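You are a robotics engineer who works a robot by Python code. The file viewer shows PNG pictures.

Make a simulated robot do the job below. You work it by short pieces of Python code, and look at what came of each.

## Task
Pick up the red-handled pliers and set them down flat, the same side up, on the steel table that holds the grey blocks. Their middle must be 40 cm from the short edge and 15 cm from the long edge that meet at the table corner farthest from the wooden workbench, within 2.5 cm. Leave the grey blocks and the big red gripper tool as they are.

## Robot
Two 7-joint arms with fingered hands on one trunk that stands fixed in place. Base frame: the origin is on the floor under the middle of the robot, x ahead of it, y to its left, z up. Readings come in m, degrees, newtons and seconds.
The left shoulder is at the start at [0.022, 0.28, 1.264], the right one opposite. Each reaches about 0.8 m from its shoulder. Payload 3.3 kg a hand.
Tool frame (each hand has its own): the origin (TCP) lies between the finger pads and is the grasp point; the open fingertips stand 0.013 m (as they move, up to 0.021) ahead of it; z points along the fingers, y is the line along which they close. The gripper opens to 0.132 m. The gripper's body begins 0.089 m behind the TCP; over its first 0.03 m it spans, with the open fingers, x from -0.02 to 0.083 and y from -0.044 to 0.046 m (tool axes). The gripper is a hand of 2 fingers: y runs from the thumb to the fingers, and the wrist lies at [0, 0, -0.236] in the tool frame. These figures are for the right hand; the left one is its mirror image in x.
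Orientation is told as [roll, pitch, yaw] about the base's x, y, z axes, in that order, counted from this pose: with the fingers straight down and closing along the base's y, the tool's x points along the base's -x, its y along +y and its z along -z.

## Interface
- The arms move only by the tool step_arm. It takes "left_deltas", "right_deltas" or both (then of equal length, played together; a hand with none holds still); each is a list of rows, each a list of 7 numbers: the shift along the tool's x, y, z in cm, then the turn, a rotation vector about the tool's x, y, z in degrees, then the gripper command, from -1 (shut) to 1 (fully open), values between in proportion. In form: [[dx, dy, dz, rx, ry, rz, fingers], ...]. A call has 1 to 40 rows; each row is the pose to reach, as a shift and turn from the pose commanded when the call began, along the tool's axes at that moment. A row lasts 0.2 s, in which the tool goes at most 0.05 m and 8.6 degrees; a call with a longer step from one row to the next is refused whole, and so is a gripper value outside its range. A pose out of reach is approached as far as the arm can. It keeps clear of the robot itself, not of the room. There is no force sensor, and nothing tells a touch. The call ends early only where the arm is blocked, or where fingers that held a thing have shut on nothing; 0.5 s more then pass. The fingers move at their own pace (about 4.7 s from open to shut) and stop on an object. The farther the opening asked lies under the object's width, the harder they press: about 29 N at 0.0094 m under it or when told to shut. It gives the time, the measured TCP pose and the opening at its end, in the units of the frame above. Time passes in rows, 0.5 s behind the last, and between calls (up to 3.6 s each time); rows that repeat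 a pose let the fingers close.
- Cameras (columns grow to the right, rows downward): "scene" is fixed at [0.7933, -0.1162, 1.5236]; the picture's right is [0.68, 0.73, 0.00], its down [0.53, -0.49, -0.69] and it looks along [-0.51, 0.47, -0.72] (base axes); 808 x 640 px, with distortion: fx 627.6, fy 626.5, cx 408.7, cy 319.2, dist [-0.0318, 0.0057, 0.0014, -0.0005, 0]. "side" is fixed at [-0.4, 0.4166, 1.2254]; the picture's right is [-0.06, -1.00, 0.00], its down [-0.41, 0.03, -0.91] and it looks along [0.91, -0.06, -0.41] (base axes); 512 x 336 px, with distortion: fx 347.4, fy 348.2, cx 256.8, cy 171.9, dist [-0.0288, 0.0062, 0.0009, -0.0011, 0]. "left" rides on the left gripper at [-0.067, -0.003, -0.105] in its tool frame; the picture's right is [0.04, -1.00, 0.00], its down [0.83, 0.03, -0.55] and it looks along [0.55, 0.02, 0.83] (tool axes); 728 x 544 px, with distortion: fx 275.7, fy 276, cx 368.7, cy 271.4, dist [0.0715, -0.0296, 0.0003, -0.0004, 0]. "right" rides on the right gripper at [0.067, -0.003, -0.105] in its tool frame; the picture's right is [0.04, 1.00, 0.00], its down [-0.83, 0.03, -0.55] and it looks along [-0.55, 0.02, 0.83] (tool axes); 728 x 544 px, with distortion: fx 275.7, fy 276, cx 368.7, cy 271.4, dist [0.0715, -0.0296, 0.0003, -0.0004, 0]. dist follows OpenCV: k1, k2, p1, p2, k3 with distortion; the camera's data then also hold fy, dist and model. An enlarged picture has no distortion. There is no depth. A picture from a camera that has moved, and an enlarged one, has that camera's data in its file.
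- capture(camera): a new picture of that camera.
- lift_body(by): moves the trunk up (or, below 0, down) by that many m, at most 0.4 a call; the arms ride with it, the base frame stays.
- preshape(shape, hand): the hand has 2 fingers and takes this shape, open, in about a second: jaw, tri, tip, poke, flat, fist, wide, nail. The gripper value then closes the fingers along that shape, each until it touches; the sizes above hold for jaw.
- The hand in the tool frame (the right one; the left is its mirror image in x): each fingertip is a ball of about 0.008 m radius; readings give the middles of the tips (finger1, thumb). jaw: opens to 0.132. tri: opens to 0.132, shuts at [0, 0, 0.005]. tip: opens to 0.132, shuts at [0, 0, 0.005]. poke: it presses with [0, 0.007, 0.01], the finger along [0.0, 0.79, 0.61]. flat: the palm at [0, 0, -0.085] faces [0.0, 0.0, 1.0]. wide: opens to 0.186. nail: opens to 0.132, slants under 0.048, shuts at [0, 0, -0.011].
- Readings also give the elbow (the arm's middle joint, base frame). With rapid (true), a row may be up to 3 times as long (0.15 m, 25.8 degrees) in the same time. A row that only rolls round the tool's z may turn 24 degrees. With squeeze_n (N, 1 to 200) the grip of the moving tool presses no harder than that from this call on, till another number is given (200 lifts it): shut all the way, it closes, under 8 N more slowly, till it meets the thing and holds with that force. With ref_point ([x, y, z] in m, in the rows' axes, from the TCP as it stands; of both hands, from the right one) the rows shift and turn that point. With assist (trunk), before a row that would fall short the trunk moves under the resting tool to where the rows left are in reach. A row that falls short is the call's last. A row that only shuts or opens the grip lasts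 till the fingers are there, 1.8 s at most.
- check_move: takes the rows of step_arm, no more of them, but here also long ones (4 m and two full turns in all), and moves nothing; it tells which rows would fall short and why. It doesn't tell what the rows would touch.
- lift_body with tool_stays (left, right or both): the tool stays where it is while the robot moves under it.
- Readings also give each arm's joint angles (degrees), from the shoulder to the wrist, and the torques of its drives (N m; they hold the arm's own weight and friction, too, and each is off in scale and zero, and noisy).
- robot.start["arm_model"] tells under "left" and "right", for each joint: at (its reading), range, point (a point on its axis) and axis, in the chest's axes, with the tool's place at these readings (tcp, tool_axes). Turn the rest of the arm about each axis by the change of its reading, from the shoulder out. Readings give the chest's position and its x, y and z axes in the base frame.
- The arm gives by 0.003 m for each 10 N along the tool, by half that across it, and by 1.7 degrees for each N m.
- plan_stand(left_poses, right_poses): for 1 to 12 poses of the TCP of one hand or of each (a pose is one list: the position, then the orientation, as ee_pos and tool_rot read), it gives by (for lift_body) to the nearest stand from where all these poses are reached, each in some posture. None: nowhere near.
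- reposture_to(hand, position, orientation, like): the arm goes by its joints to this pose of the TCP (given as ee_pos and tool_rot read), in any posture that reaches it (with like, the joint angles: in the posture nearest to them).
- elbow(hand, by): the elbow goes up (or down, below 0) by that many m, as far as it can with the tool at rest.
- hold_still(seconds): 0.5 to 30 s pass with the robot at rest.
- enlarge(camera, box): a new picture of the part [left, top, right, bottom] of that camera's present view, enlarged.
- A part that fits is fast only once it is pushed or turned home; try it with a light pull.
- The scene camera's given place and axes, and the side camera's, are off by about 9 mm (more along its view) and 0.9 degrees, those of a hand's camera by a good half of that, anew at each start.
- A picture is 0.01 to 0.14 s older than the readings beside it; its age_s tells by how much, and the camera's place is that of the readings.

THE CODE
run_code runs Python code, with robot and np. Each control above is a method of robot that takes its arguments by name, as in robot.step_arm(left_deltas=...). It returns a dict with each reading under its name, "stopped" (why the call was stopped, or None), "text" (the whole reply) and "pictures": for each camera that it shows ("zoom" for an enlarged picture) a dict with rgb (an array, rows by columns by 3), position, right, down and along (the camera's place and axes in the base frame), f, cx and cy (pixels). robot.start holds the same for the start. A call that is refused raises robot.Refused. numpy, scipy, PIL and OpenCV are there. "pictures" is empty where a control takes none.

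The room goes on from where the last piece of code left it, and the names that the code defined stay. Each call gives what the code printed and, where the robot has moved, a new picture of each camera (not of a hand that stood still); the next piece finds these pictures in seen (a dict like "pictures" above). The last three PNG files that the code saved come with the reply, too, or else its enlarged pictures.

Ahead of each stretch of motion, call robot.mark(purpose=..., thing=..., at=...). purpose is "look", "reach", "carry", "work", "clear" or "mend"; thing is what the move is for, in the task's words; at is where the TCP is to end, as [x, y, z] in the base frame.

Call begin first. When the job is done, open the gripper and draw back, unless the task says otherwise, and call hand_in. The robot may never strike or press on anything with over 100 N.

Request:
begin()

```text
The code runs in /workdir/runs/start0.
t: 0.0
left_ee_pos: [0.3178, 0.4596, 1.1095]
left_tool_rot: [0.0, 0.0, 0.0]
left_width: 0.1321
left_shape: jaw
left_fingertips: [[-0.0002, 0.0736, 0.005], [0.0, -0.0756, 0.0056]]
left_joint angles: [-15.3, 132.8, 14.7, 110.3, -67.6, 35.5, -140.6]
left_joint torques: [7.5, 7.75, 3.72, -2.88, 0.14, 0.09, -0.04]
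left_elbow: [0.1037, 0.4896, 1.4527]
right_ee_pos: [0.3462, 0.0088, 1.0976]
right_tool_rot: [-0.2, 0.0, 0.0]
right_width: 0.1319
right_shape: jaw
right_fingertips: [[0.0004, 0.074, 0.0052], [-0.0004, -0.0749, 0.0041]]
right_joint angles: [123.3, -12.4, -101.1, 78.1, -78.5, 34.8, 91.0]
right_joint torques: [10.47, 5.21, 3.79, -4.19, -0.13, -0.01, -0.19]
right_elbow: [0.2601, -0.1904, 1.409]
trunk travel left (down, up): [-0.545, 0.216]
chest position: [0.0063, 0.0022, 1.263]
chest axes: [[0.9999, 0.0, -0.0145], [0.0, 1.0, -0.0022], [0.0145, 0.0022, 0.9999]]
at 0 s; pictures: scene, right, left, side
```

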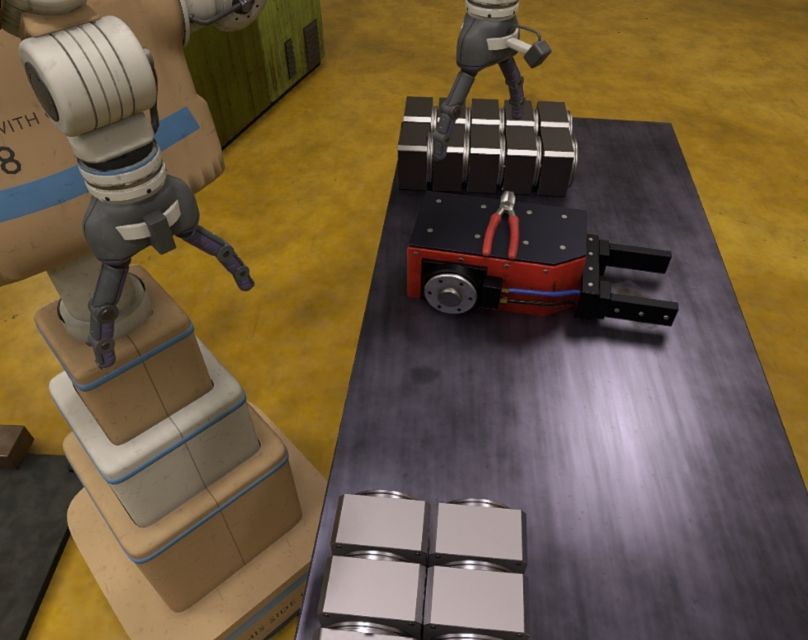

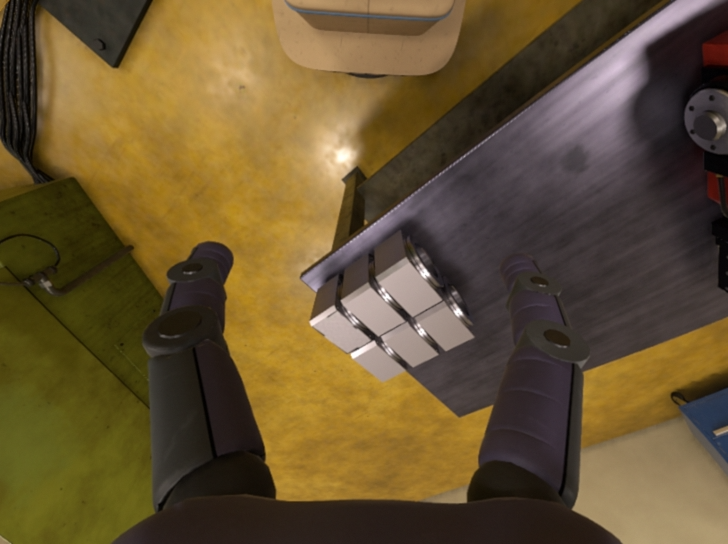

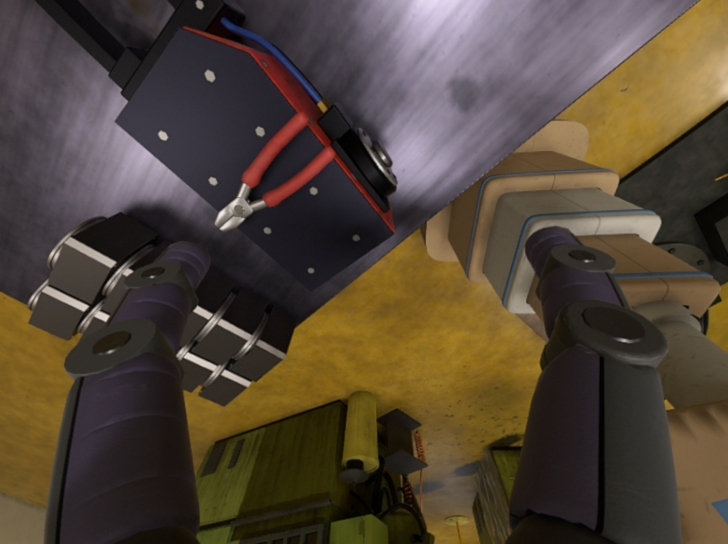

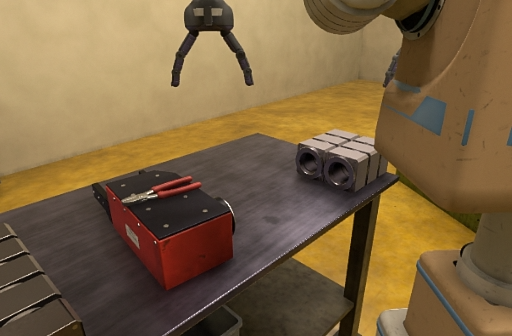

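```python
s=robot.start
print(s.keys())
for k,v in s['pictures'].items():
    print(k,{a:(b if a!='rgb' else b.shape) for a,b in v.items()})
print(s['arm_model'])
from PIL import Image
for k,v in s['pictures'].items():
    im=Image.fromarray(v['rgb']); im.resize((im.width*2,im.height*2),Image.LANCZOS).save(f'start_{k}.png')
import os;print(os.getcwd())
```

```text
dict_keys(['stopped', 'text', 't', 'left_ee_pos', 'left_tool_rot', 'left_width', 'left_shape', 'left_fingertips', 'left_joint angles', 'left_joint torques', 'left_elbow', 'right_ee_pos', 'right_tool_rot', 'right_width', 'right_shape', 'right_fingertips', 'right_joint angles', 'right_joint torques', 'right_elbow', 'trunk travel left (down, up)', 'chest position', 'chest axes', 'pictures', 'arm_model'])
scene {'position': array([ 0.7933, -0.1162,  1.5236]), 'right': array([0.679 , 0.7342, 0.    ]), 'down': array([ 0.5284, -0.4887, -0.6942]), 'along': array([-0.5097,  0.4714, -0.7198]), 'f': 627.6, 'cx': 408.7, 'cy': 319.2, 'fy': 626.5, 'dist': array([-0.0318,  0.0057,  0.0014, -0.0005,  0.    ]), 'model': 'radial', 'age_s': 0.048, 'rgb': (640, 808, 3)}
right {'position': array([0.2784, 0.0055, 1.2024]), 'right': array([-0.0421,  0.9992, -0.0012]), 'down': array([0.8327, 0.0358, 0.5526]), 'along': array([ 0.5522,  0.0222, -0.8334]), 'f': 275.7, 'cx': 368.7, 'cy': 271.4, 'fy': 276.0, 'dist': array([ 0.0715, -0.0296,  0.0003, -0.0004,  0.    ]), 'model': 'radial', 'age_s': 0.038, 'rgb': (544, 728, 3)}
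left {'position': array([0.3862, 0.4562, 1.2138]), 'right': array([-0.0419, -0.9992,  0.0016]), 'down': array([-0.8324,  0.0358,  0.5529]), 'along': array([-0.5526,  0.0217, -0.8332]), 'f': 275.7, 'cx': 368.7, 'cy': 271.4, 'fy': 276.0, 'dist': array([ 0.0715, -0.0296,  0.0003, -0.0004,  0.    ]), 'model': 'radial', 'age_s': 0.039, 'rgb': (544, 728, 3)}
side {'position': array([-0.4   ,  0.4166,  1.2254]), 'right': array([-0.0637, -0.998 ,  0.    ]), 'down': array([-0.4121,  0.0263, -0.9108]), 'along': array([ 0.9089, -0.0581, -0.4129]), 'f': 347.4, 'cx': 256.8, 'cy': 171.9, 'fy': 348.2, 'dist': array([-0.0288,  0.0062,  0.0009, -0.0011,  0.    ]), 'model': 'radial', 'age_s': 0.048, 'rgb': (336, 512, 3)}
{'left': {'at': [-15.34, 132.81, 14.66, 110.29, -67.59, 35.46, -140.58], 'range': [[-66.0, 170.0], [-23.0, 147.0], [-147.0, 147.0], [2.0, 144.0], [-84.0, 84.0], [-115.0, 115.0], [-172.0, 172.0]], 'point': [[0.016, 0.2113, 0.0014], [0.016, 0.2774, 0.0015], [0.0315, 0.3413, 0.059], [0.0956, 0.4857, 0.1909], [0.2802, 0.4213, 0.1488], [0.3072, 0.4532, 0.0917], [0.3082, 0.4534, 0.0367]], 'axis': [[0.0, -1.0, -0.0022], [0.9652, 0.0006, -0.2615], [-0.1777, -0.7321, -0.6576], [0.0587, 0.6592, -0.7497], [-0.5072, -0.6271, -0.5911], [-0.7725, 0.6349, -0.0107], [-0.0169, -0.0037, 0.9999]], 'slides': [False, False, False, False, False, False, False], 'tcp': [0.3112, 0.4541, -0.1446], 'tool_axes': [[-0.9999, 0.0, -0.0169], [-0.0001, 1.0, 0.0037], [0.0169, 0.0037, -0.9999]]}, 'right': {'at': [123.34, -12.42, -101.1, 78.14, -78.52, 34.84, 90.99], 'range': [[-66.0, 170.0], [-23.0, 147.0], [-147.0, 147.0], [2.0, 144.0], [-84.0, 84.0], [-115.0, 115.0], [-172.0, 172.0]], 'point': [[0.016, -0.217, 0.0004], [0.016, -0.2831, 0.0003], [0.0872, -0.2644, 0.0474], [0.2511, -0.1936, 0.1497], [0.2937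, 0.0013, 0.1349], [0.3351, 0.0022, 0.0775], [0.336, 0.0024, 0.0225]], 'axis': [[0.0, -1.0, -0.0022], [0.5523, 0.0019, -0.8337], [0.8141, 0.2139, 0.5398], [-0.5765, 0.1863, 0.7956], [0.8111, 0.0124, 0.5848], [-0.0176, 0.9998, 0.0032], [0.0166, 0.0035, -0.9999]], 'slides': [False, False, False, False, False, False, False], 'tcp': [0.339, 0.003, -0.1588], 'tool_axes': [[-0.9999, -0.0003, -0.0166], [-0.0004, 1.0, 0.0035], [0.0166, 0.0035, -0.9999]]}}
/workdir/runs/start0
at 0 s; pictures: start_right.png, start_left.png, start_side.png
```

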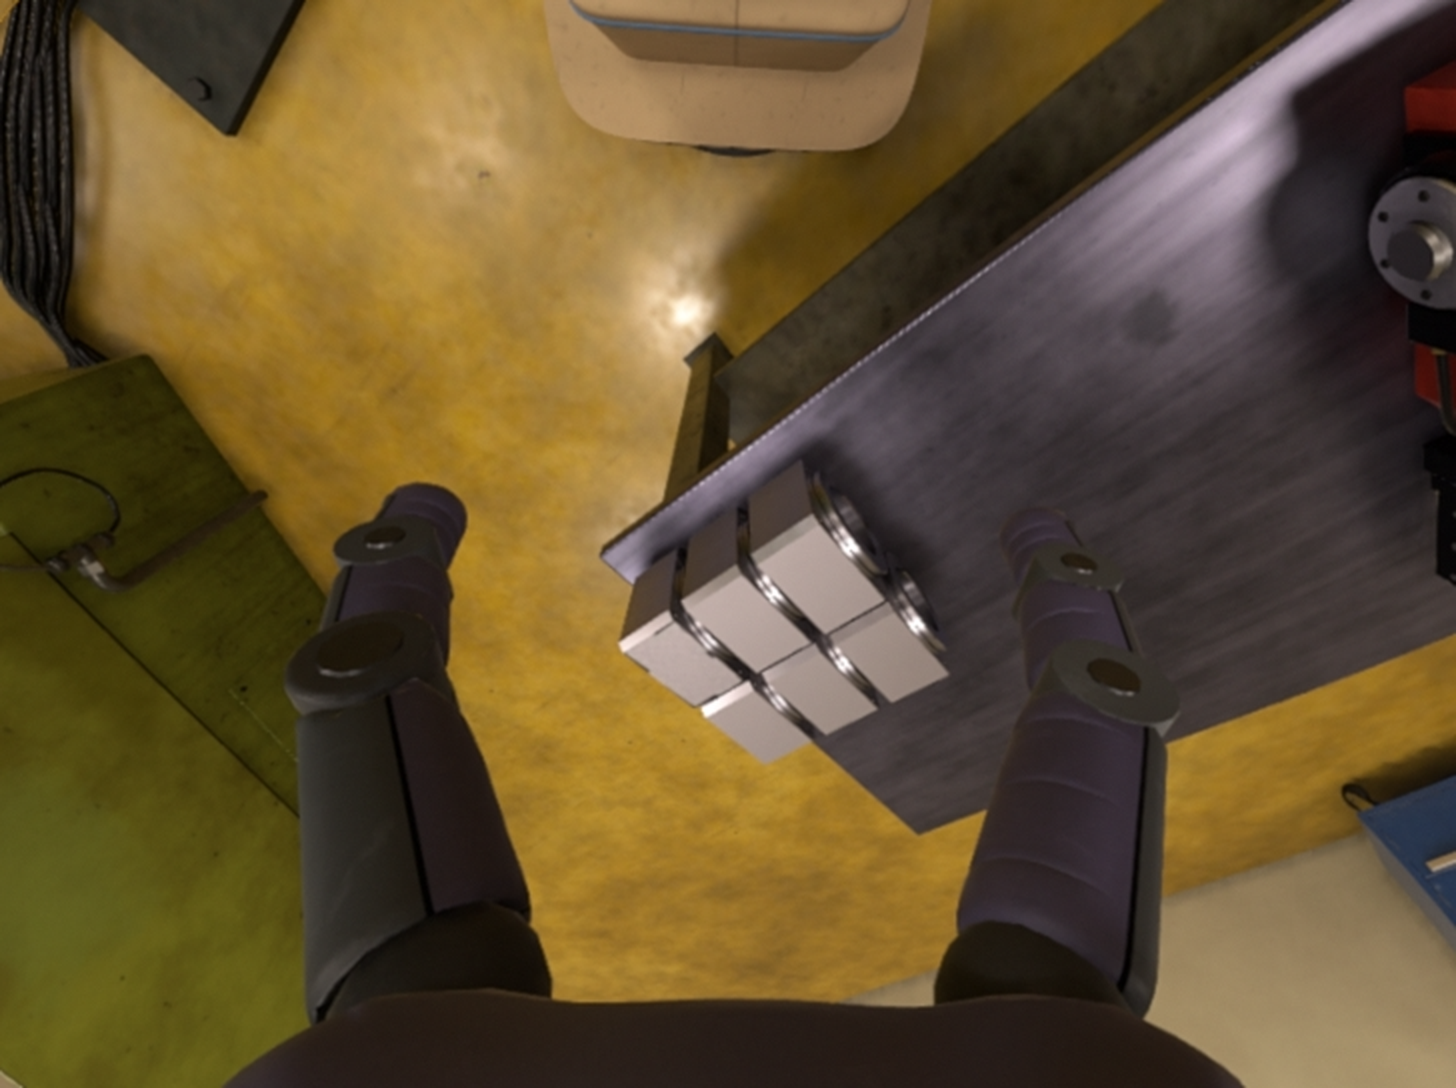

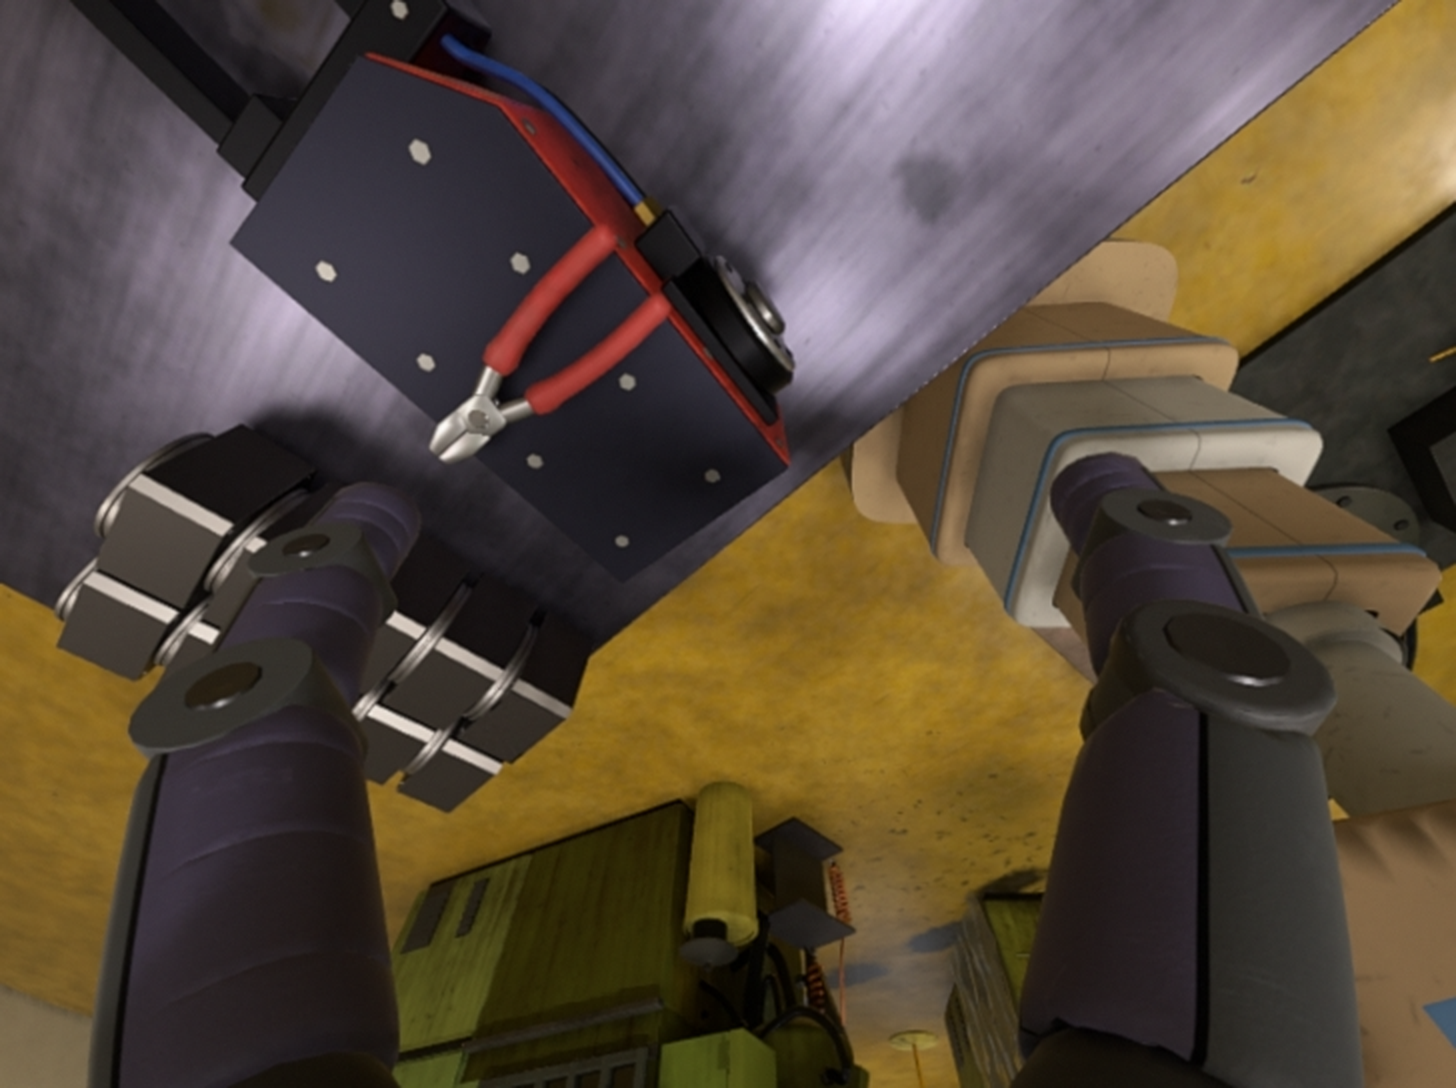

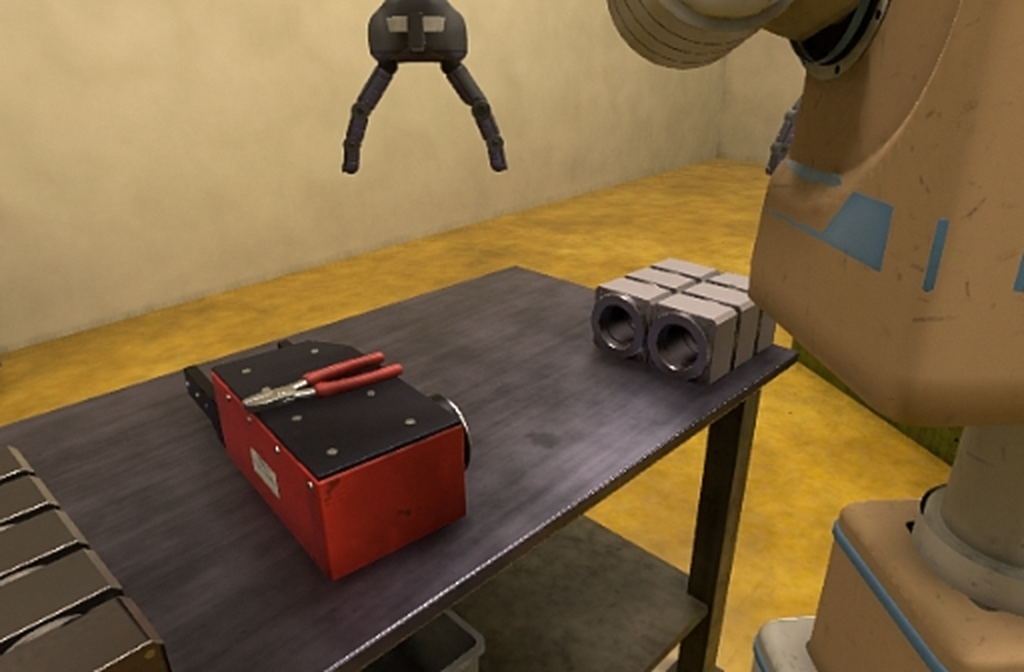

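```python
r=robot.enlarge(camera='right',box=[600,340,728,544]); 
z=r['pictures']['zoom']; print({a:(b if a!='rgb' else b.shape) for a,b in z.items()})
Image.fromarray(z['rgb']).save('a.png')
r=robot.enlarge(camera='left',box=[330,380,560,544]); Image.fromarray(r['pictures']['zoom']['rgb']).save('b.png')
r=robot.enlarge(camera='scene',box=[0,380,200,640]); Image.fromarray(r['pictures']['zoom']['rgb']).save('c.png')
```

```text
{'position': array([0.2784, 0.0055, 1.2024]), 'right': array([-0.0421,  0.9992, -0.0012]), 'down': array([0.8327, 0.0358, 0.5526]), 'along': array([ 0.5522,  0.0222, -0.8334]), 'f': 681.5, 'cx': -277.5, 'cy': -162.4, 'age_s': 0.038, 'rgb': (543, 728, 3)}
at 0 s; pictures: a.png, b.png, c.png
```

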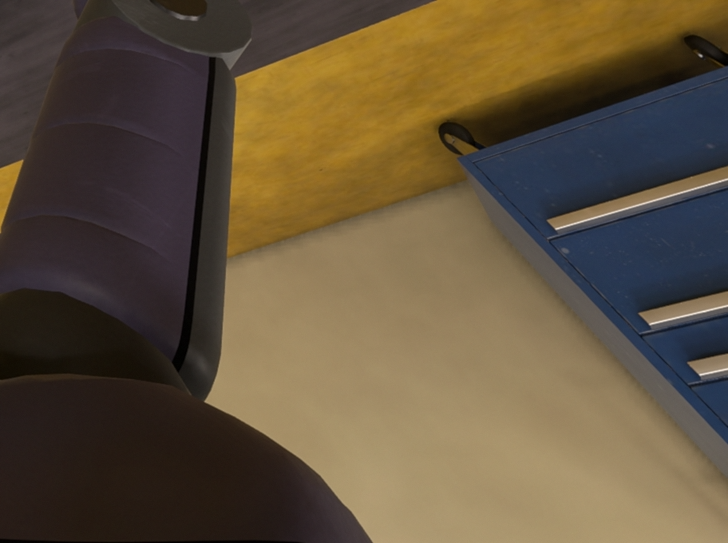

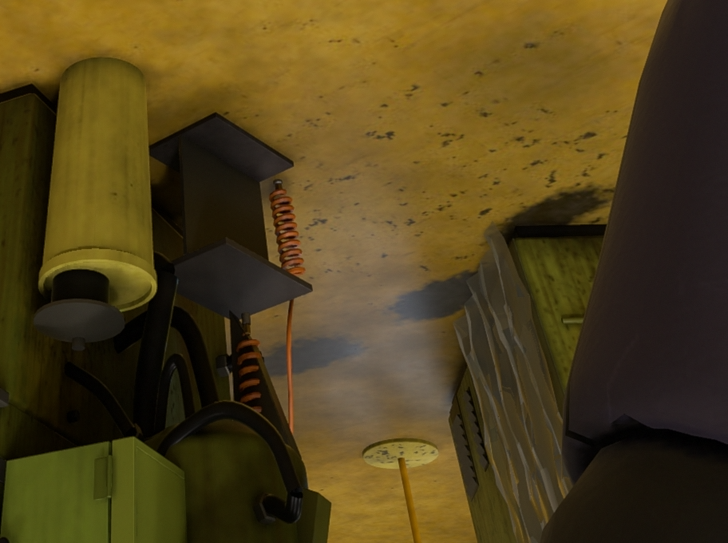

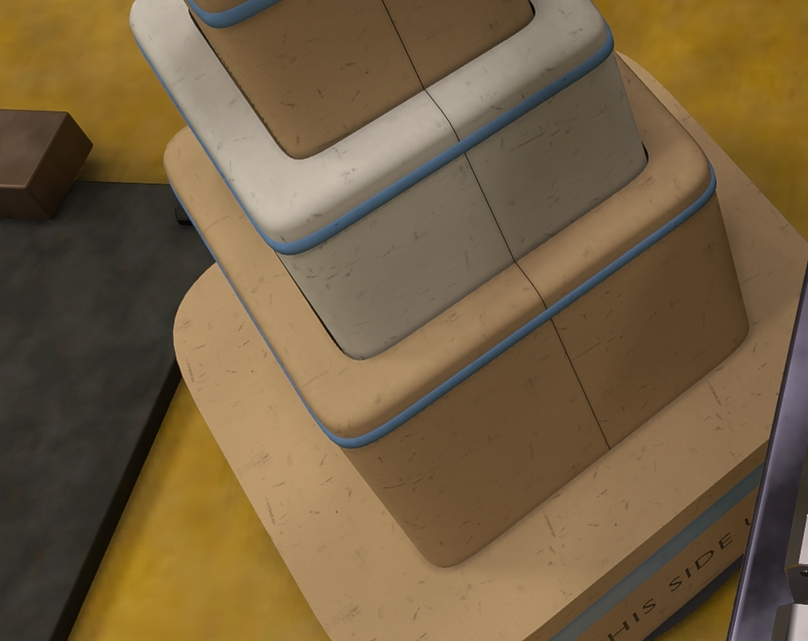

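```python
import cv2
def K(c): return np.array([[c['f'],0,c['cx']],[0,c.get('fy',c['f']),c['cy']],[0,0,1.]])
def D(c): return np.array(c.get('dist',np.zeros(5)),float)
def Rm(c): return np.array([c['right'],c['down'],c['along']],float)
def ray(c,uv):
    p=cv2.undistortPointsIter(np.array([[uv]],float),K(c),D(c),None,None,(3,100,1e-9))[0,0]
    d=Rm(c).T@np.array([p[0],p[1],1]); return np.array(c['position'],float),d/np.linalg.norm(d)
def onz(c,uv,z):
    o,d=ray(c,uv); return o+d*(z-o[2])/d[2]
def proj(c,P):
    P=np.atleast_2d(P); q=(P-c['position'])@Rm(c).T
    x=q[:,0]/q[:,2];y=q[:,1]/q[:,2];k1,k2,p1,p2,k3=D(c);r2=x*x+y*y
    g=1+k1*r2+k2*r2**2+k3*r2**3
    xd=x*g+2*p1*x*y+p2*(r2+2*x*x); yd=y*g+p1*(r2+2*y*y)+2*p2*x*y
    uv=np.stack([c['f']*xd+c['cx'],c.get('fy',c['f'])*yd+c['cy']],1)
    uv[(q[:,2]<=0)|(r2>3.2)]=-1e4
    return uv
def tri(*obs):
    A=np.zeros((3,3));b=np.zeros(3);rs=[]
    for c,uv in obs:
        o,d=ray(c,uv);M=np.eye(3)-np.outer(d,d);A+=M;b+=M@o;rs.append((o,M))
    P=np.linalg.solve(A,b); return P,[round(float(np.linalg.norm(M@(P-o))),4) for o,M in rs]
np.set_printoptions(precision=4,suppress=True)
P0=s['pictures']; sc,si,le,ri=P0['scene'],P0['side'],P0['left'],P0['right']
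print('near right corner',tri((ri,(301,278)),(si,(399,176))))
print('far right corner',tri((ri,(459.5,416)),(si,(258,133))))
print('stain',tri((ri,(574,159)),(si,(271,219.5)),(sc,(424,374)),(le,(463,92))))
print('plier tip',tri((si,(122,201)),(sc,(508,192)),(le,(218,227))))
xs=np.linspace(4,-4,800);ys=np.linspace(4,-4,800)
X,Y=np.meshgrid(xs,ys,indexing='ij');G=np.stack([X.ravel(),Y.ravel(),0*X.ravel()],1)
out=np.zeros((800,800,3),np.uint8)
for c in (si,le,ri,sc):
    uv=proj(c,G).reshape(800,800,2).astype(np.float32)
    w=cv2.remap(c['rgb'],uv[...,0],uv[...,1],cv2.INTER_LINEAR)
    m=w.sum(2)>0; out[m]=w[m]
Image.fromarray(out).save('floor.png')
```

```text
near right corner (array([ 0.6061, -0.1198,  0.7403]), [0.0008, 0.0008])
far right corner (array([1.0998, 0.3146, 0.7353]), [0.0015, 0.0015])
stain (array([0.3612, 0.3257, 0.7474]), [0.0047, 0.0063, 0.0108, 0.0092])
plier tip (array([0.2347, 0.6513, 0.8807]), [0.0005, 0.0083, 0.0085])
at 0 s; pictures: floor.png
```

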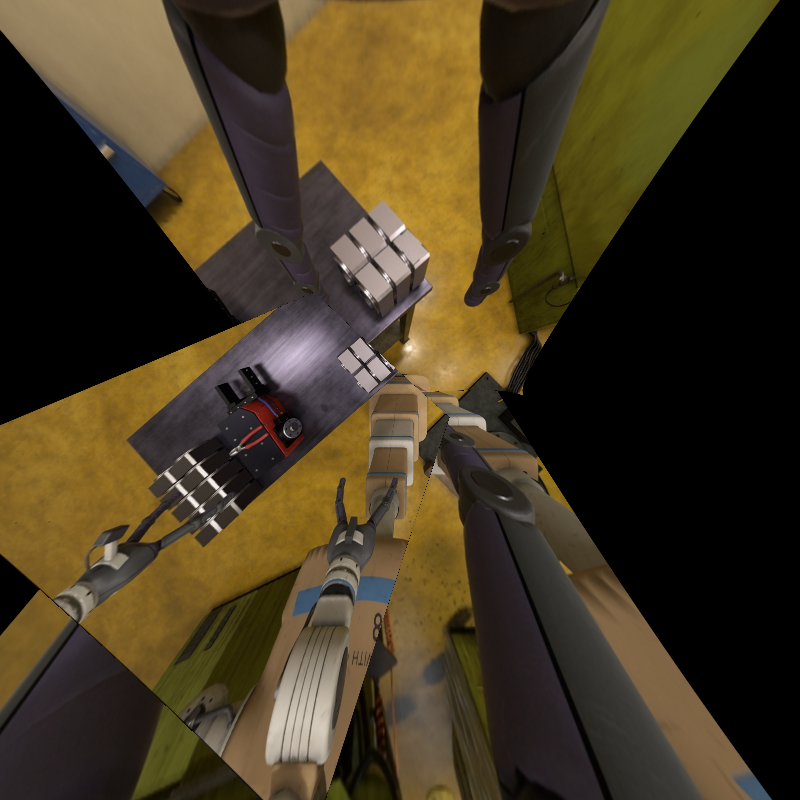

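```python
def zoom(cam,box,name=None):
    z=robot.enlarge(camera=cam,box=box)['pictures']['zoom']
    if name: Image.fromarray(z['rgb']).save(name)
    return z
zoom('side',[0,60,200,260],'a.png')
zoom('left',[560,80,728,330],'b.png')
zoom('scene',[540,0,808,212],'c.png');
```

```text
at 0 s; pictures: a.png, b.png, c.png
```

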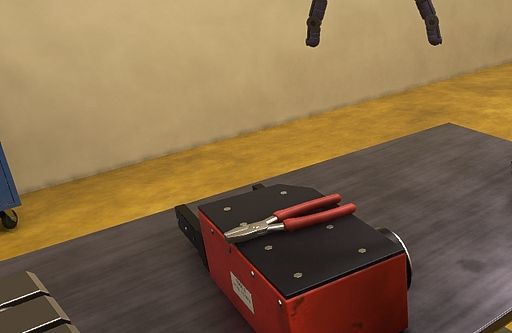

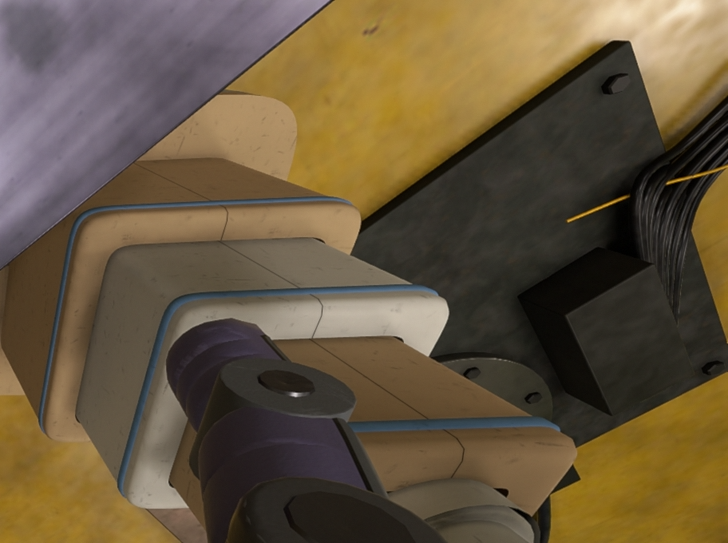

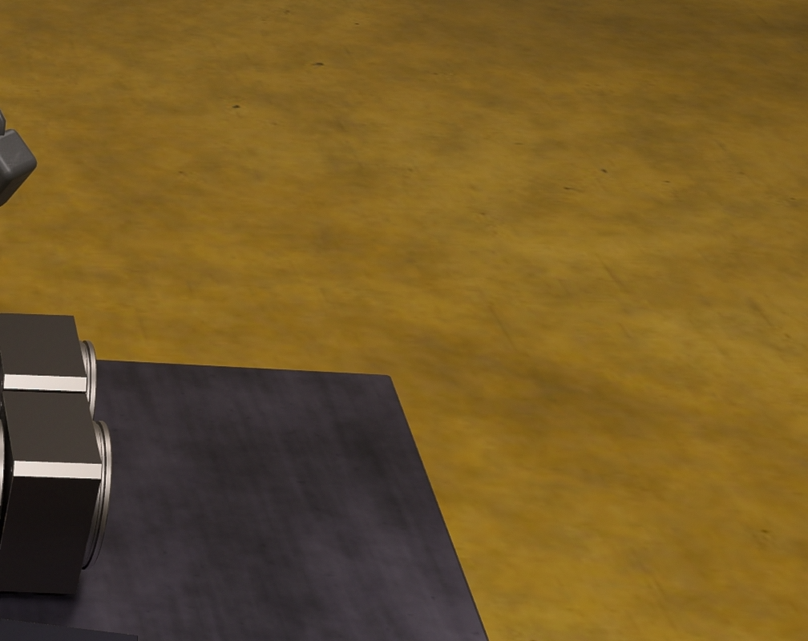

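```python
zs=zoom('scene',[440,175,570,280],'a.png')
zl=zoom('left',[190,100,370,240],'b.png')
zi=zoom('side',[110,160,220,225])
Image.fromarray(zi['rgb']).resize((1024,2*zi['rgb'].shape[0]),Image.LANCZOS).save('c.png')
print(zi['rgb'].shape)
```

```text
(333, 512, 3)
at 0 s; pictures: a.png, b.png, c.png
```

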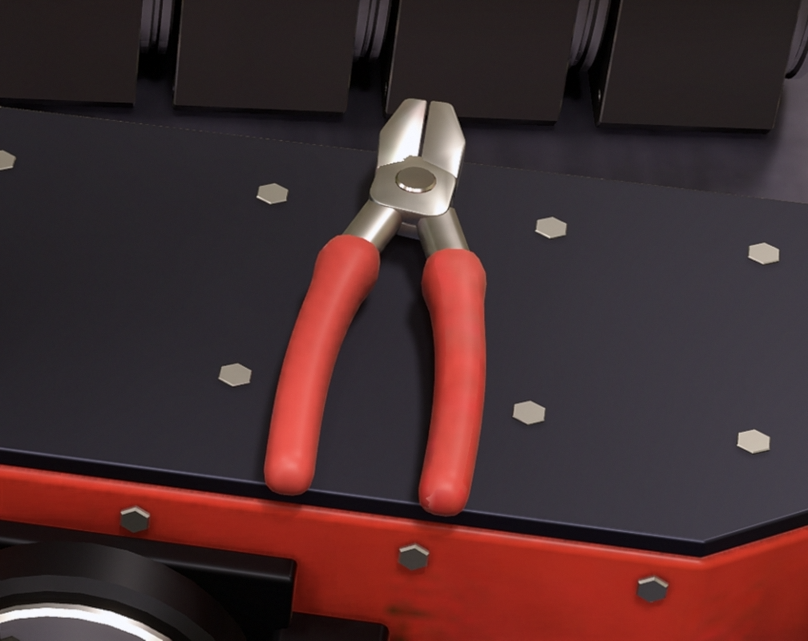

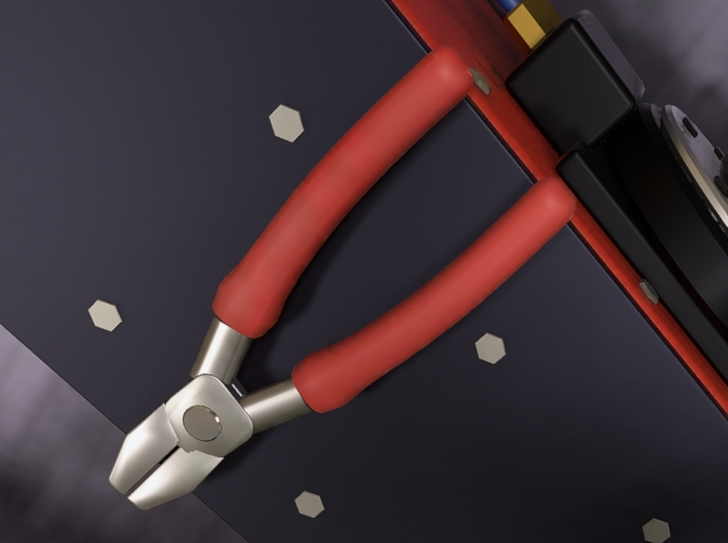

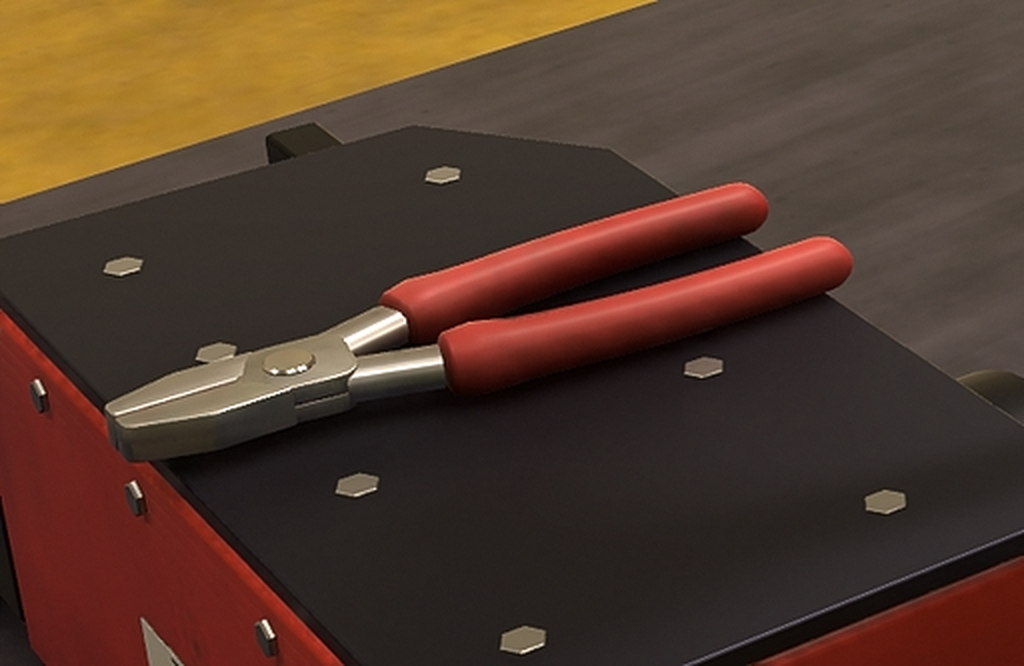

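```python
from scipy.spatial.transform import Rotation as Rot
from scipy.optimize import least_squares
h=lambda u,v:((u+.5)/2-.5,(v+.5)/2-.5)
obs={
'A':[('scene',zs,(272,193)),('left',zl,(309,504)),('side',zi,h(357,485))],
'B':[('scene',zs,(551,227)),('left',zl,(105,315)),('side',zi,h(216,352))],
'C':[('scene',zs,(235,374)),('left',zl,(490,348)),('side',zi,h(703,367))],
'D':[('scene',zs,(529,412)),('left',zl,(286,123))],
'E':[('scene',zs,(763,253)),('left',le,h(326,271)),('side',zi,h(123,266))],
'F':[('scene',zs,(753,441)),('left',le,h(420,151)),('side',zi,h(442,175))],
'G':[('left',le,h(622,541)),('side',zi,h(523,640))],
'H':[('left',zl,(656,531)),('side',zi,h(885,501))],
'rivet':[('scene',zs,(415,178)),('left',zl,(202,423)),('side',zi,h(289,361))],
'hL':[('scene',zs,(289,471)),('left',zl,(553,200)),('side',zi,h(828,262))],
'hR':[('scene',zs,(444,492)),('left',zl,(449,71)),('side',zi,h(744,207))],
'tip':[('scene',zs,(429,101)),('left',zl,(126,495)),('side',zi,h(117,418))],
}
for k,o in obs.items(): print(k,tri(*[(c,uv) for _,c,uv in o]))
z1=zoom('right',[280,220,490,430],'a.png')
z2=zoom('side',[240,110,410,210]);Image.fromarray(z2['rgb']).resize((1024,2*z2['rgb'].shape[0]),Image.LANCZOS).save('b.png')
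z3=zoom('scene',[290,470,550,640],'c.png')
```

```text
A (array([0.2225, 0.5979, 0.8677]), [0.0063, 0.0066, 0.0009])
B (array([0.2888, 0.645 , 0.868 ]), [0.0072, 0.0078, 0.0019])
C (array([0.2732, 0.5281, 0.8677]), [0.007, 0.0071, 0.0014])
D (array([0.3434, 0.5687, 0.8792]), [0.0071, 0.0071])
E (array([0.3382, 0.6803, 0.8682]), [0.0079, 0.009, 0.0028])
F (array([0.3886, 0.6107, 0.8683]), [0.0084, 0.0095, 0.0033])
G (array([0.1609, 0.5519, 0.8652]), [0.0005, 0.0005])
H (array([0.2119, 0.4816, 0.8646]), [0.0008, 0.0008])
rivet (array([0.2575, 0.6191, 0.8809]), [0.0069, 0.0073, 0.0015])
hL (array([0.3166, 0.5022, 0.8737]), [0.0078, 0.008, 0.0024])
hR (array([0.3503, 0.5263, 0.8739]), [0.0082, 0.0087, 0.0028])
tip (array([0.2343, 0.6514, 0.8805]), [0.0065, 0.007, 0.0019])
at 0 s; pictures: a.png, b.png, c.png
```

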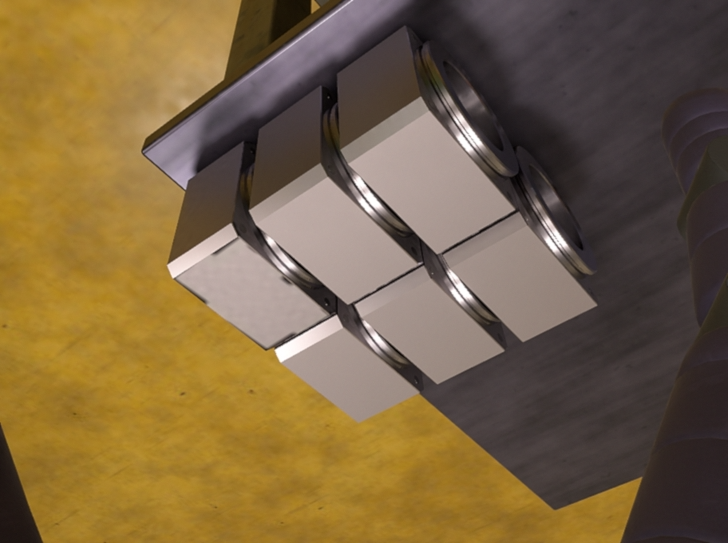

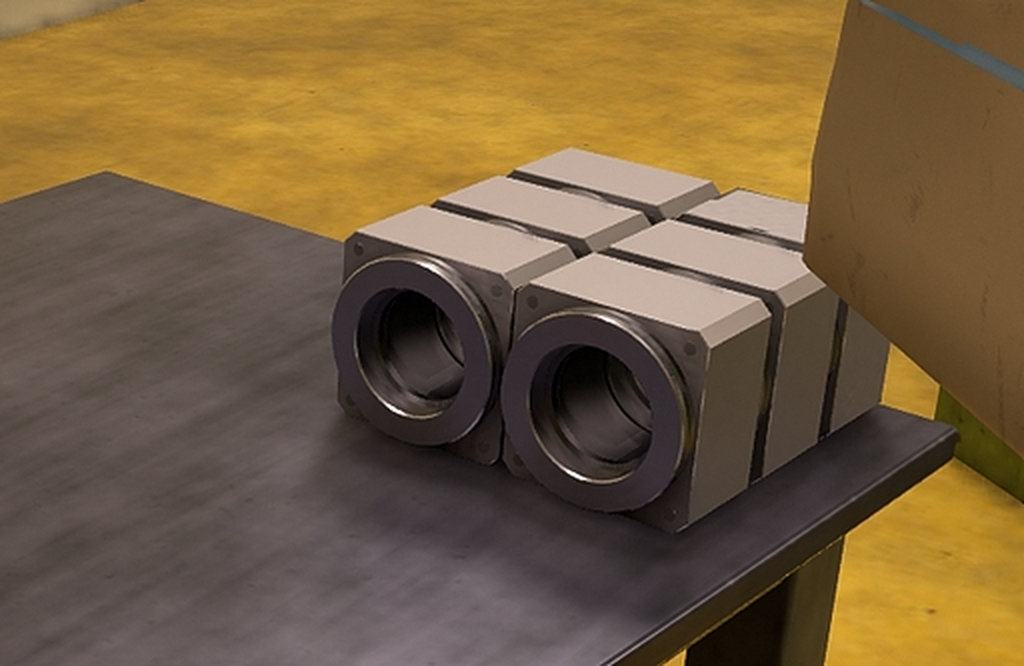

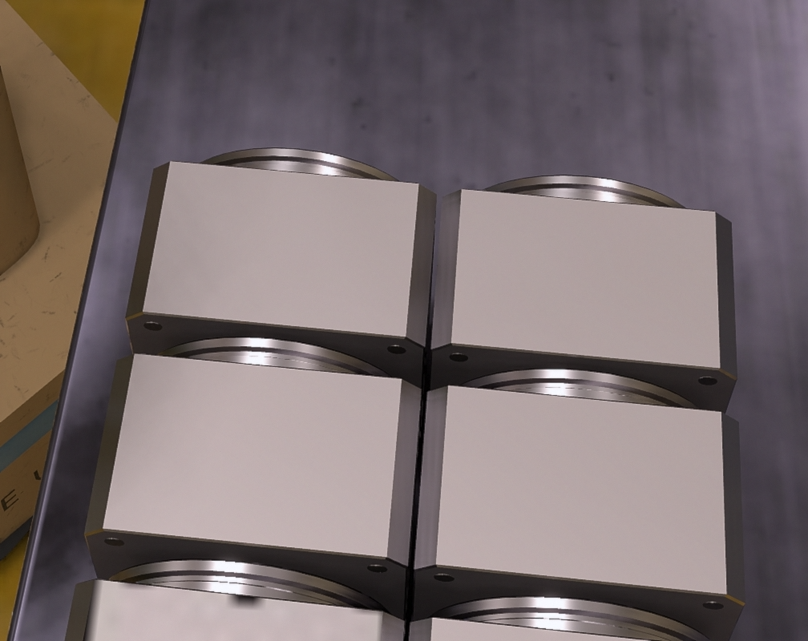

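```python
from scipy.ndimage import map_coordinates, gaussian_filter
obs.update({
'b1':[('scene',z3,(170,162)),('side',z2,h(701,331)),('right',z1,(430,110))],
'b2':[('scene',z3,(715,211)),('side',z2,h(355,231)),('right',z1,(598,305))],
'b3':[('scene',z3,(143,312)),('side',z2,h(760,299)),('right',z1,(328,177))],
'b4':[('scene',z3,(720,368)),('side',z2,h(421,205)),('right',z1,(523,342))],
'b5':[('scene',z3,(726,593)),('side',z2,h(499,176)),('right',z1,(437,384))],
'b6':[('side',z2,h(571,148)),('right',z1,(360,421))],
})
def edge(c,a,b,n=8,w=5):
    im=gaussian_filter(c['rgb'].astype(float),(0.7,0.7,0));a=np.array(a,float);b=np.array(b,float)
    t=(b-a)/np.linalg.norm(b-a);nn=np.array([-t[1],t[0]]);out=[]
    for f in np.linspace(0,1,n):
        p=a+f*(b-a);ss=np.arange(-w,w+.01,.1);pr=0
        for k in (-2,-1,0,1,2):
            q=p+k*t+ss[:,None]*nn
            pr=pr+np.stack([map_coordinates(im[...,ch],[q[:,1],q[:,0]],order=3,mode='nearest') for ch in range(3)],1)
        g=np.linalg.norm(np.gradient(pr,axis=0),axis=1);out.append(p+ss[g.argmax()]*nn)
    return out
# table edges: near (v=0), far (v=W), right end (u=0), left end (u=L)
edges=[('near','scene',sc,edge(sc,(390,200),(332,462))),
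('far','scene',sc,edge(sc,(675,134),(803,477))),
('lend','scene',sc,edge(sc,(582,118),(665,122.5),5)),
('near','left',le,edge(le,(305,316),(415,232),4)+edge(le,(565,110),(690,7),4)),
('lend','left',le,edge(le,(4,294),(24,303),2)),
('far','right',ri,edge(ri,(590,369),(722,321),5)),
('far','right',z1,edge(z1,(565,505),(632,480),2)),
('rend','right',z1,edge(z1,(428,401),(546,501),4)+edge(z1,(150,160),(178,184),3)),
('far','side',si,edge(si,(5,213),(85,189),3)+edge(si,(155,166),(250,135),3)),
('rend','side',z2,edge(z2,h(125,177),h(330,237),3)+edge(z2,h(892,408),h(925,418),2)),
]
names=['scene','side','left','right']
def corr(c,e):
    d=dict(c);R=Rot.from_rotvec(e[3:]).as_matrix()@Rm(c)
    d['position']=np.array(c['position'])+Rm(c).T@e[:3];d['right'],d['down'],d['along']=R;return d
sig={'scene':[.005,.005,.008]+[.009]*3,'side':[.005,.005,.008]+[.009]*3,'left':[.003,.003,.005]+[.005]*3,'right':[.003,.003,.005]+[.005]*3}
known=[]; lowW={'hL':4,'hR':4,'tip':3}
def BA():
    keys=list(obs);x0=np.r_[np.zeros(24),[.606,-.12,.74,np.radians(131),1.3,.65],np.concatenate([tri(*[(c,uv) for _,c,uv in obs[k]])[0] for k in keys])]
    def res(x):
        E={n:x[6*i:6*i+6] for i,n in enumerate(names)};r=[E[n]/sig[n] for n in names]
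        C=x[24:27];u=np.array([np.cos(x[27]),np.sin(x[27]),0]);v=np.array([u[1],-u[0],0]);L,W=x[28:30]
        Pt=dict(zip(keys,x[30:].reshape(-1,3)))
        for k in keys:
            for n,c,uv in obs[k]:
                sg=max(.5,c['f']*.0006)*lowW.get(k,1)
                r.append((proj(corr(c,E[n]),Pt[k])[0]-uv)/sg)
        for P,n,c,uv,sg in known: r.append((proj(corr(c,E[n]),P)[0]-uv)/sg)
        ln={'near':(C,u),'far':(C+W*v,u),'rend':(C,v),'lend':(C+L*u,v)}
        for k,n,c,pts in edges:
            cc=corr(c,E[n]);p,t=ln[k];N=np.cross(p-cc['position'],t);N/=np.linalg.norm(N)
            r.append([ray(cc,q)[1]@N/.002 for q in pts])
        zz=np.array([Pt[k][2] for k in 'ABCDEFGH']);r.append((zz-zz.mean())/.0004)
        zz=np.array([Pt['b%d'%i][2] for i in range(1,7)]);r.append((zz-zz.mean())/.0004)
        return np.concatenate(r)
    so=least_squares(res,x0,x_scale=.01,loss='soft_l1');x=so.x
    sd=np.sqrt(np.diag(np.linalg.inv(so.jac.T@so.jac)))
    E={n:x[6*i:6*i+6] for i,n in enumerate(names)};Pt=dict(zip(keys,x[30:].reshape(-1,3)))
    print('rms',np.sqrt(np.mean(so.fun**2)),'max',abs(so.fun).max())
    for n in names:print(n,E[n][:3],np.degrees(E[n][3:]))
    print('table',x[24:27],np.degrees(x[27]),x[28:30],'sd',sd[24:30])
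    for i,k in enumerate(keys):print(k,Pt[k],sd[30+3*i:33+3*i])
    return E,Pt,x[24:30]
E,Pt,T=BA()
zf1=zoom('scene',[70,220,280,385],'a.png');zf2=zoom('scene',[410,60,560,175],'b.png');zf3=zoom('side',[160,30,265,98],'c.png')
```

```text
rms 2.3595814599974347 max 28.92973022076561
scene [ 0.0083  0.0001 -0.0024] [ 0.2552 -0.0869  0.2027]
side [-0.0006 -0.0037  0.0042] [-0.1577 -0.0809 -0.1136]
left [-0.0001  0.0004  0.0097] [ 0.0238  0.1572 -0.1013]
right [-0.0013 -0.0008 -0.0021] [ 0.2657 -0.5965 -0.1155]
table [ 0.601  -0.1169  0.7492] 131.30392707021963 [1.3534 0.6567] sd [0.0038 0.0042 0.0048 0.0036 0.012  0.0054]
A [0.2285 0.5968 0.8707] [0.003  0.0033 0.0037]
B [0.2935 0.6433 0.8707] [0.003  0.0036 0.0037]
C [0.2782 0.528  0.8707] [0.0029 0.003  0.0037]
D [0.3431 0.5748 0.8707] [0.003  0.0032 0.0037]
E [0.3423 0.6786 0.8706] [0.0031 0.0038 0.0038]
F [0.392  0.6098 0.8706] [0.0031 0.0035 0.0037]
G [0.1639 0.5501 0.8707] [0.0031 0.0031 0.0037]
H [0.2133 0.4812 0.8709] [0.0029 0.0028 0.0037]
rivet [0.263  0.6176 0.8837] [0.003  0.0034 0.0037]
hL [0.3209 0.5025 0.8764] [0.0029 0.0029 0.0041]
hR [0.3542 0.5262 0.8764] [0.003  0.003  0.0041]
tip [0.24   0.6495 0.8832] [0.0031 0.0037 0.0039]
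b1 [0.4891 0.0773 0.8576] [0.0028 0.0027 0.0038]
b2 [0.6411 0.2132 0.8575] [0.0034 0.0028 0.0038]
b3 [0.5381 0.026  0.8576] [0.0031 0.0031 0.0038]
b4 [0.6805 0.1693 0.8575] [0.0036 0.0028 0.0038]
b5 [0.7295 0.1141 0.8574] [0.0039 0.003  0.0038]
b6 [0.7762 0.0597 0.8577] [0.0044 0.0033 0.0038]
at 0 s; pictures: a.png, b.png, c.png
```

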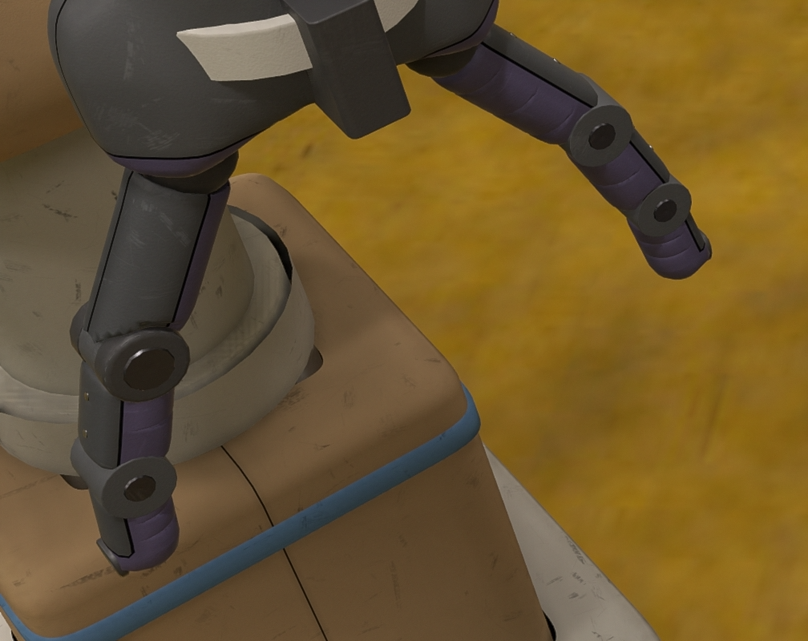

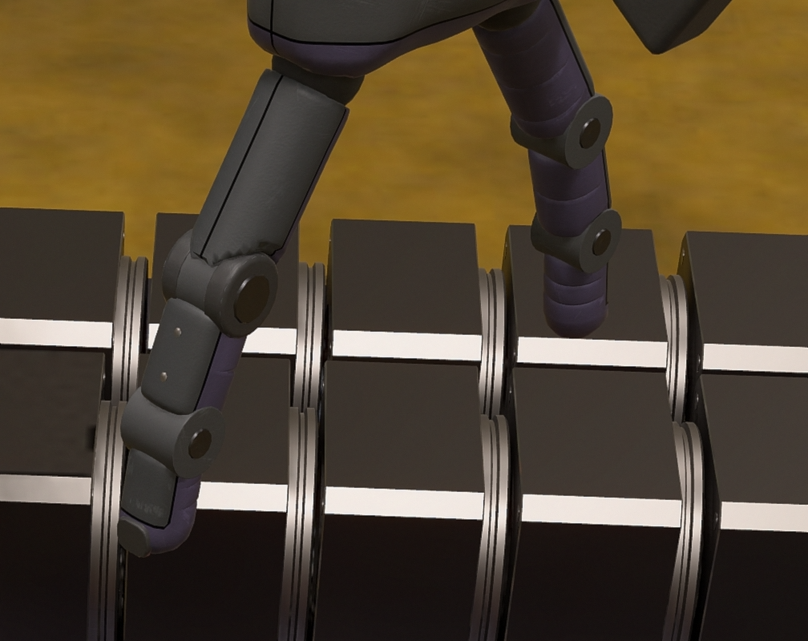

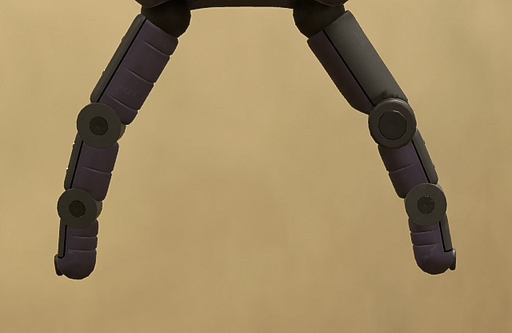

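```python
obs['b3']=obs['b3'][:2]
R0=np.diag([-1.,1,-1])
def Rtool(rpy): return Rot.from_euler('xyz',rpy,degrees=True).as_matrix()@R0
def tips(st,hand): return [np.array(st[hand+'_ee_pos'])+Rtool(st[hand+'_tool_rot'])@np.array(t) for t in st[hand+'_fingertips']]
lt=tips(s,'left');rt=tips(s,'right')
known=[(rt[0],'scene',zf1,(678,250),4),(rt[1],'scene',zf1,(141,538),4),(lt[0],'scene',zf2,(576,307),4),(lt[1],'scene',zf2,(157,520),4),(lt[0],'side',zi if False else zf3,(77,261),1.5),(lt[1],'side',zf3,(434,256),1.5)]
for P,n,c,uv,_ in known: print(proj(corr(c,E[n]),P),uv)
E,Pt,T=BA()
C=T[:3];u=np.array([np.cos(T[3]),np.sin(T[3]),0]);v=np.array([u[1],-u[0],0]);L,W=T[4:]
cands={'NR':C+.4*u+.15*v,'FR':C+.4*u+(W-.15)*v,'NL':C+(L-.4)*u+.15*v,'FL':C+(L-.4)*u+(W-.15)*v}
print(cands)
hm=(Pt['hL']+Pt['hR'])/2;ax=Pt['tip']-hm;print(hm,np.linalg.norm(ax),np.degrees(np.arctan2(ax[1],ax[0])))
for k,p in cands.items():
    r=robot.plan_stand(left_poses=[[*map(float,p+[0,0,.016]),0,0,-54]]);print(k,r['text'][:300])
r=robot.plan_stand(left_poses=[[.29,.58,.886,0,0,-54]]);print(r['text'][:300])
```

```text
[[670.1059 244.2051]] (678, 250)
[[129.8526 530.6343]] (141, 538)
[[564.9647 300.8137]] (576, 307)
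[[145.3074 515.7615]] (157, 520)
[[ 75.8104 260.3099]] (77, 261)
[[437.8066 257.2478]] (434, 256)
rms 0.42152050783777917 max 2.3676850639024107
scene [ 0.0059 -0.0015 -0.0023] [ 0.2697 -0.0775  0.1842]
side [ 0.0005 -0.0021  0.0006] [-0.1908 -0.0683 -0.1373]
left [0.0003 0.0026 0.0107] [ 0.0956  0.1021 -0.0943]
right [-0.0037 -0.002  -0.0058] [ 0.1531 -0.6783 -0.0285]
table [ 0.5989 -0.1182  0.7494] 131.35743141376426 [1.3543 0.6573] sd [0.0023 0.002  0.002  0.0028 0.0062 0.0028]
A [0.2254 0.5964 0.8708] [0.0013 0.001  0.001 ]
B [0.2904 0.6429 0.8708] [0.0013 0.0011 0.001 ]
C [0.2752 0.5275 0.8708] [0.0012 0.0009 0.001 ]
D [0.3402 0.5743 0.8708] [0.0013 0.001  0.001 ]
E [0.3393 0.6782 0.8707] [0.0014 0.0013 0.001 ]
F [0.389  0.6093 0.8707] [0.0013 0.0012 0.001 ]
G [0.1607 0.5495 0.8708] [0.0015 0.001  0.001 ]
H [0.2101 0.4806 0.871 ] [0.0013 0.0009 0.001 ]
rivet [0.2599 0.6172 0.8839] [0.0013 0.0011 0.001 ]
hL [0.318  0.502  0.8765] [0.0014 0.0011 0.002 ]
hR [0.3512 0.5258 0.8766] [0.0014 0.0012 0.002 ]
tip [0.2369 0.6491 0.8833] [0.0015 0.0013 0.0014]
b1 [0.4863 0.076  0.8579] [0.0012 0.0009 0.0012]
b2 [0.6384 0.2124 0.8578] [0.0012 0.0011 0.0012]
b3 [0.5255 0.0326 0.8578] [0.0013 0.0009 0.0012]
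b4 [0.6779 0.1683 0.8578] [0.0013 0.0011 0.0012]
b5 [0.7269 0.1131 0.8578] [0.0014 0.0012 0.0013]
b6 [0.7741 0.0584 0.858 ] [0.002  0.0013 0.0013]
{'NR': array([0.4472, 0.2812, 0.7494]), 'FR': array([0.7154, 0.5173, 0.7494]), 'NL': array([0.0809, 0.6973, 0.7494]), 'FL': array([0.3491, 0.9334, 0.7494])}
[0.3346 0.5139 0.8765] 0.167031610114587 125.84784620667014
NR by: -0.1
FR by: None
NL by: -0.1
FL by: None
by: 0.0
at 0 s; pictures: scene, side
```

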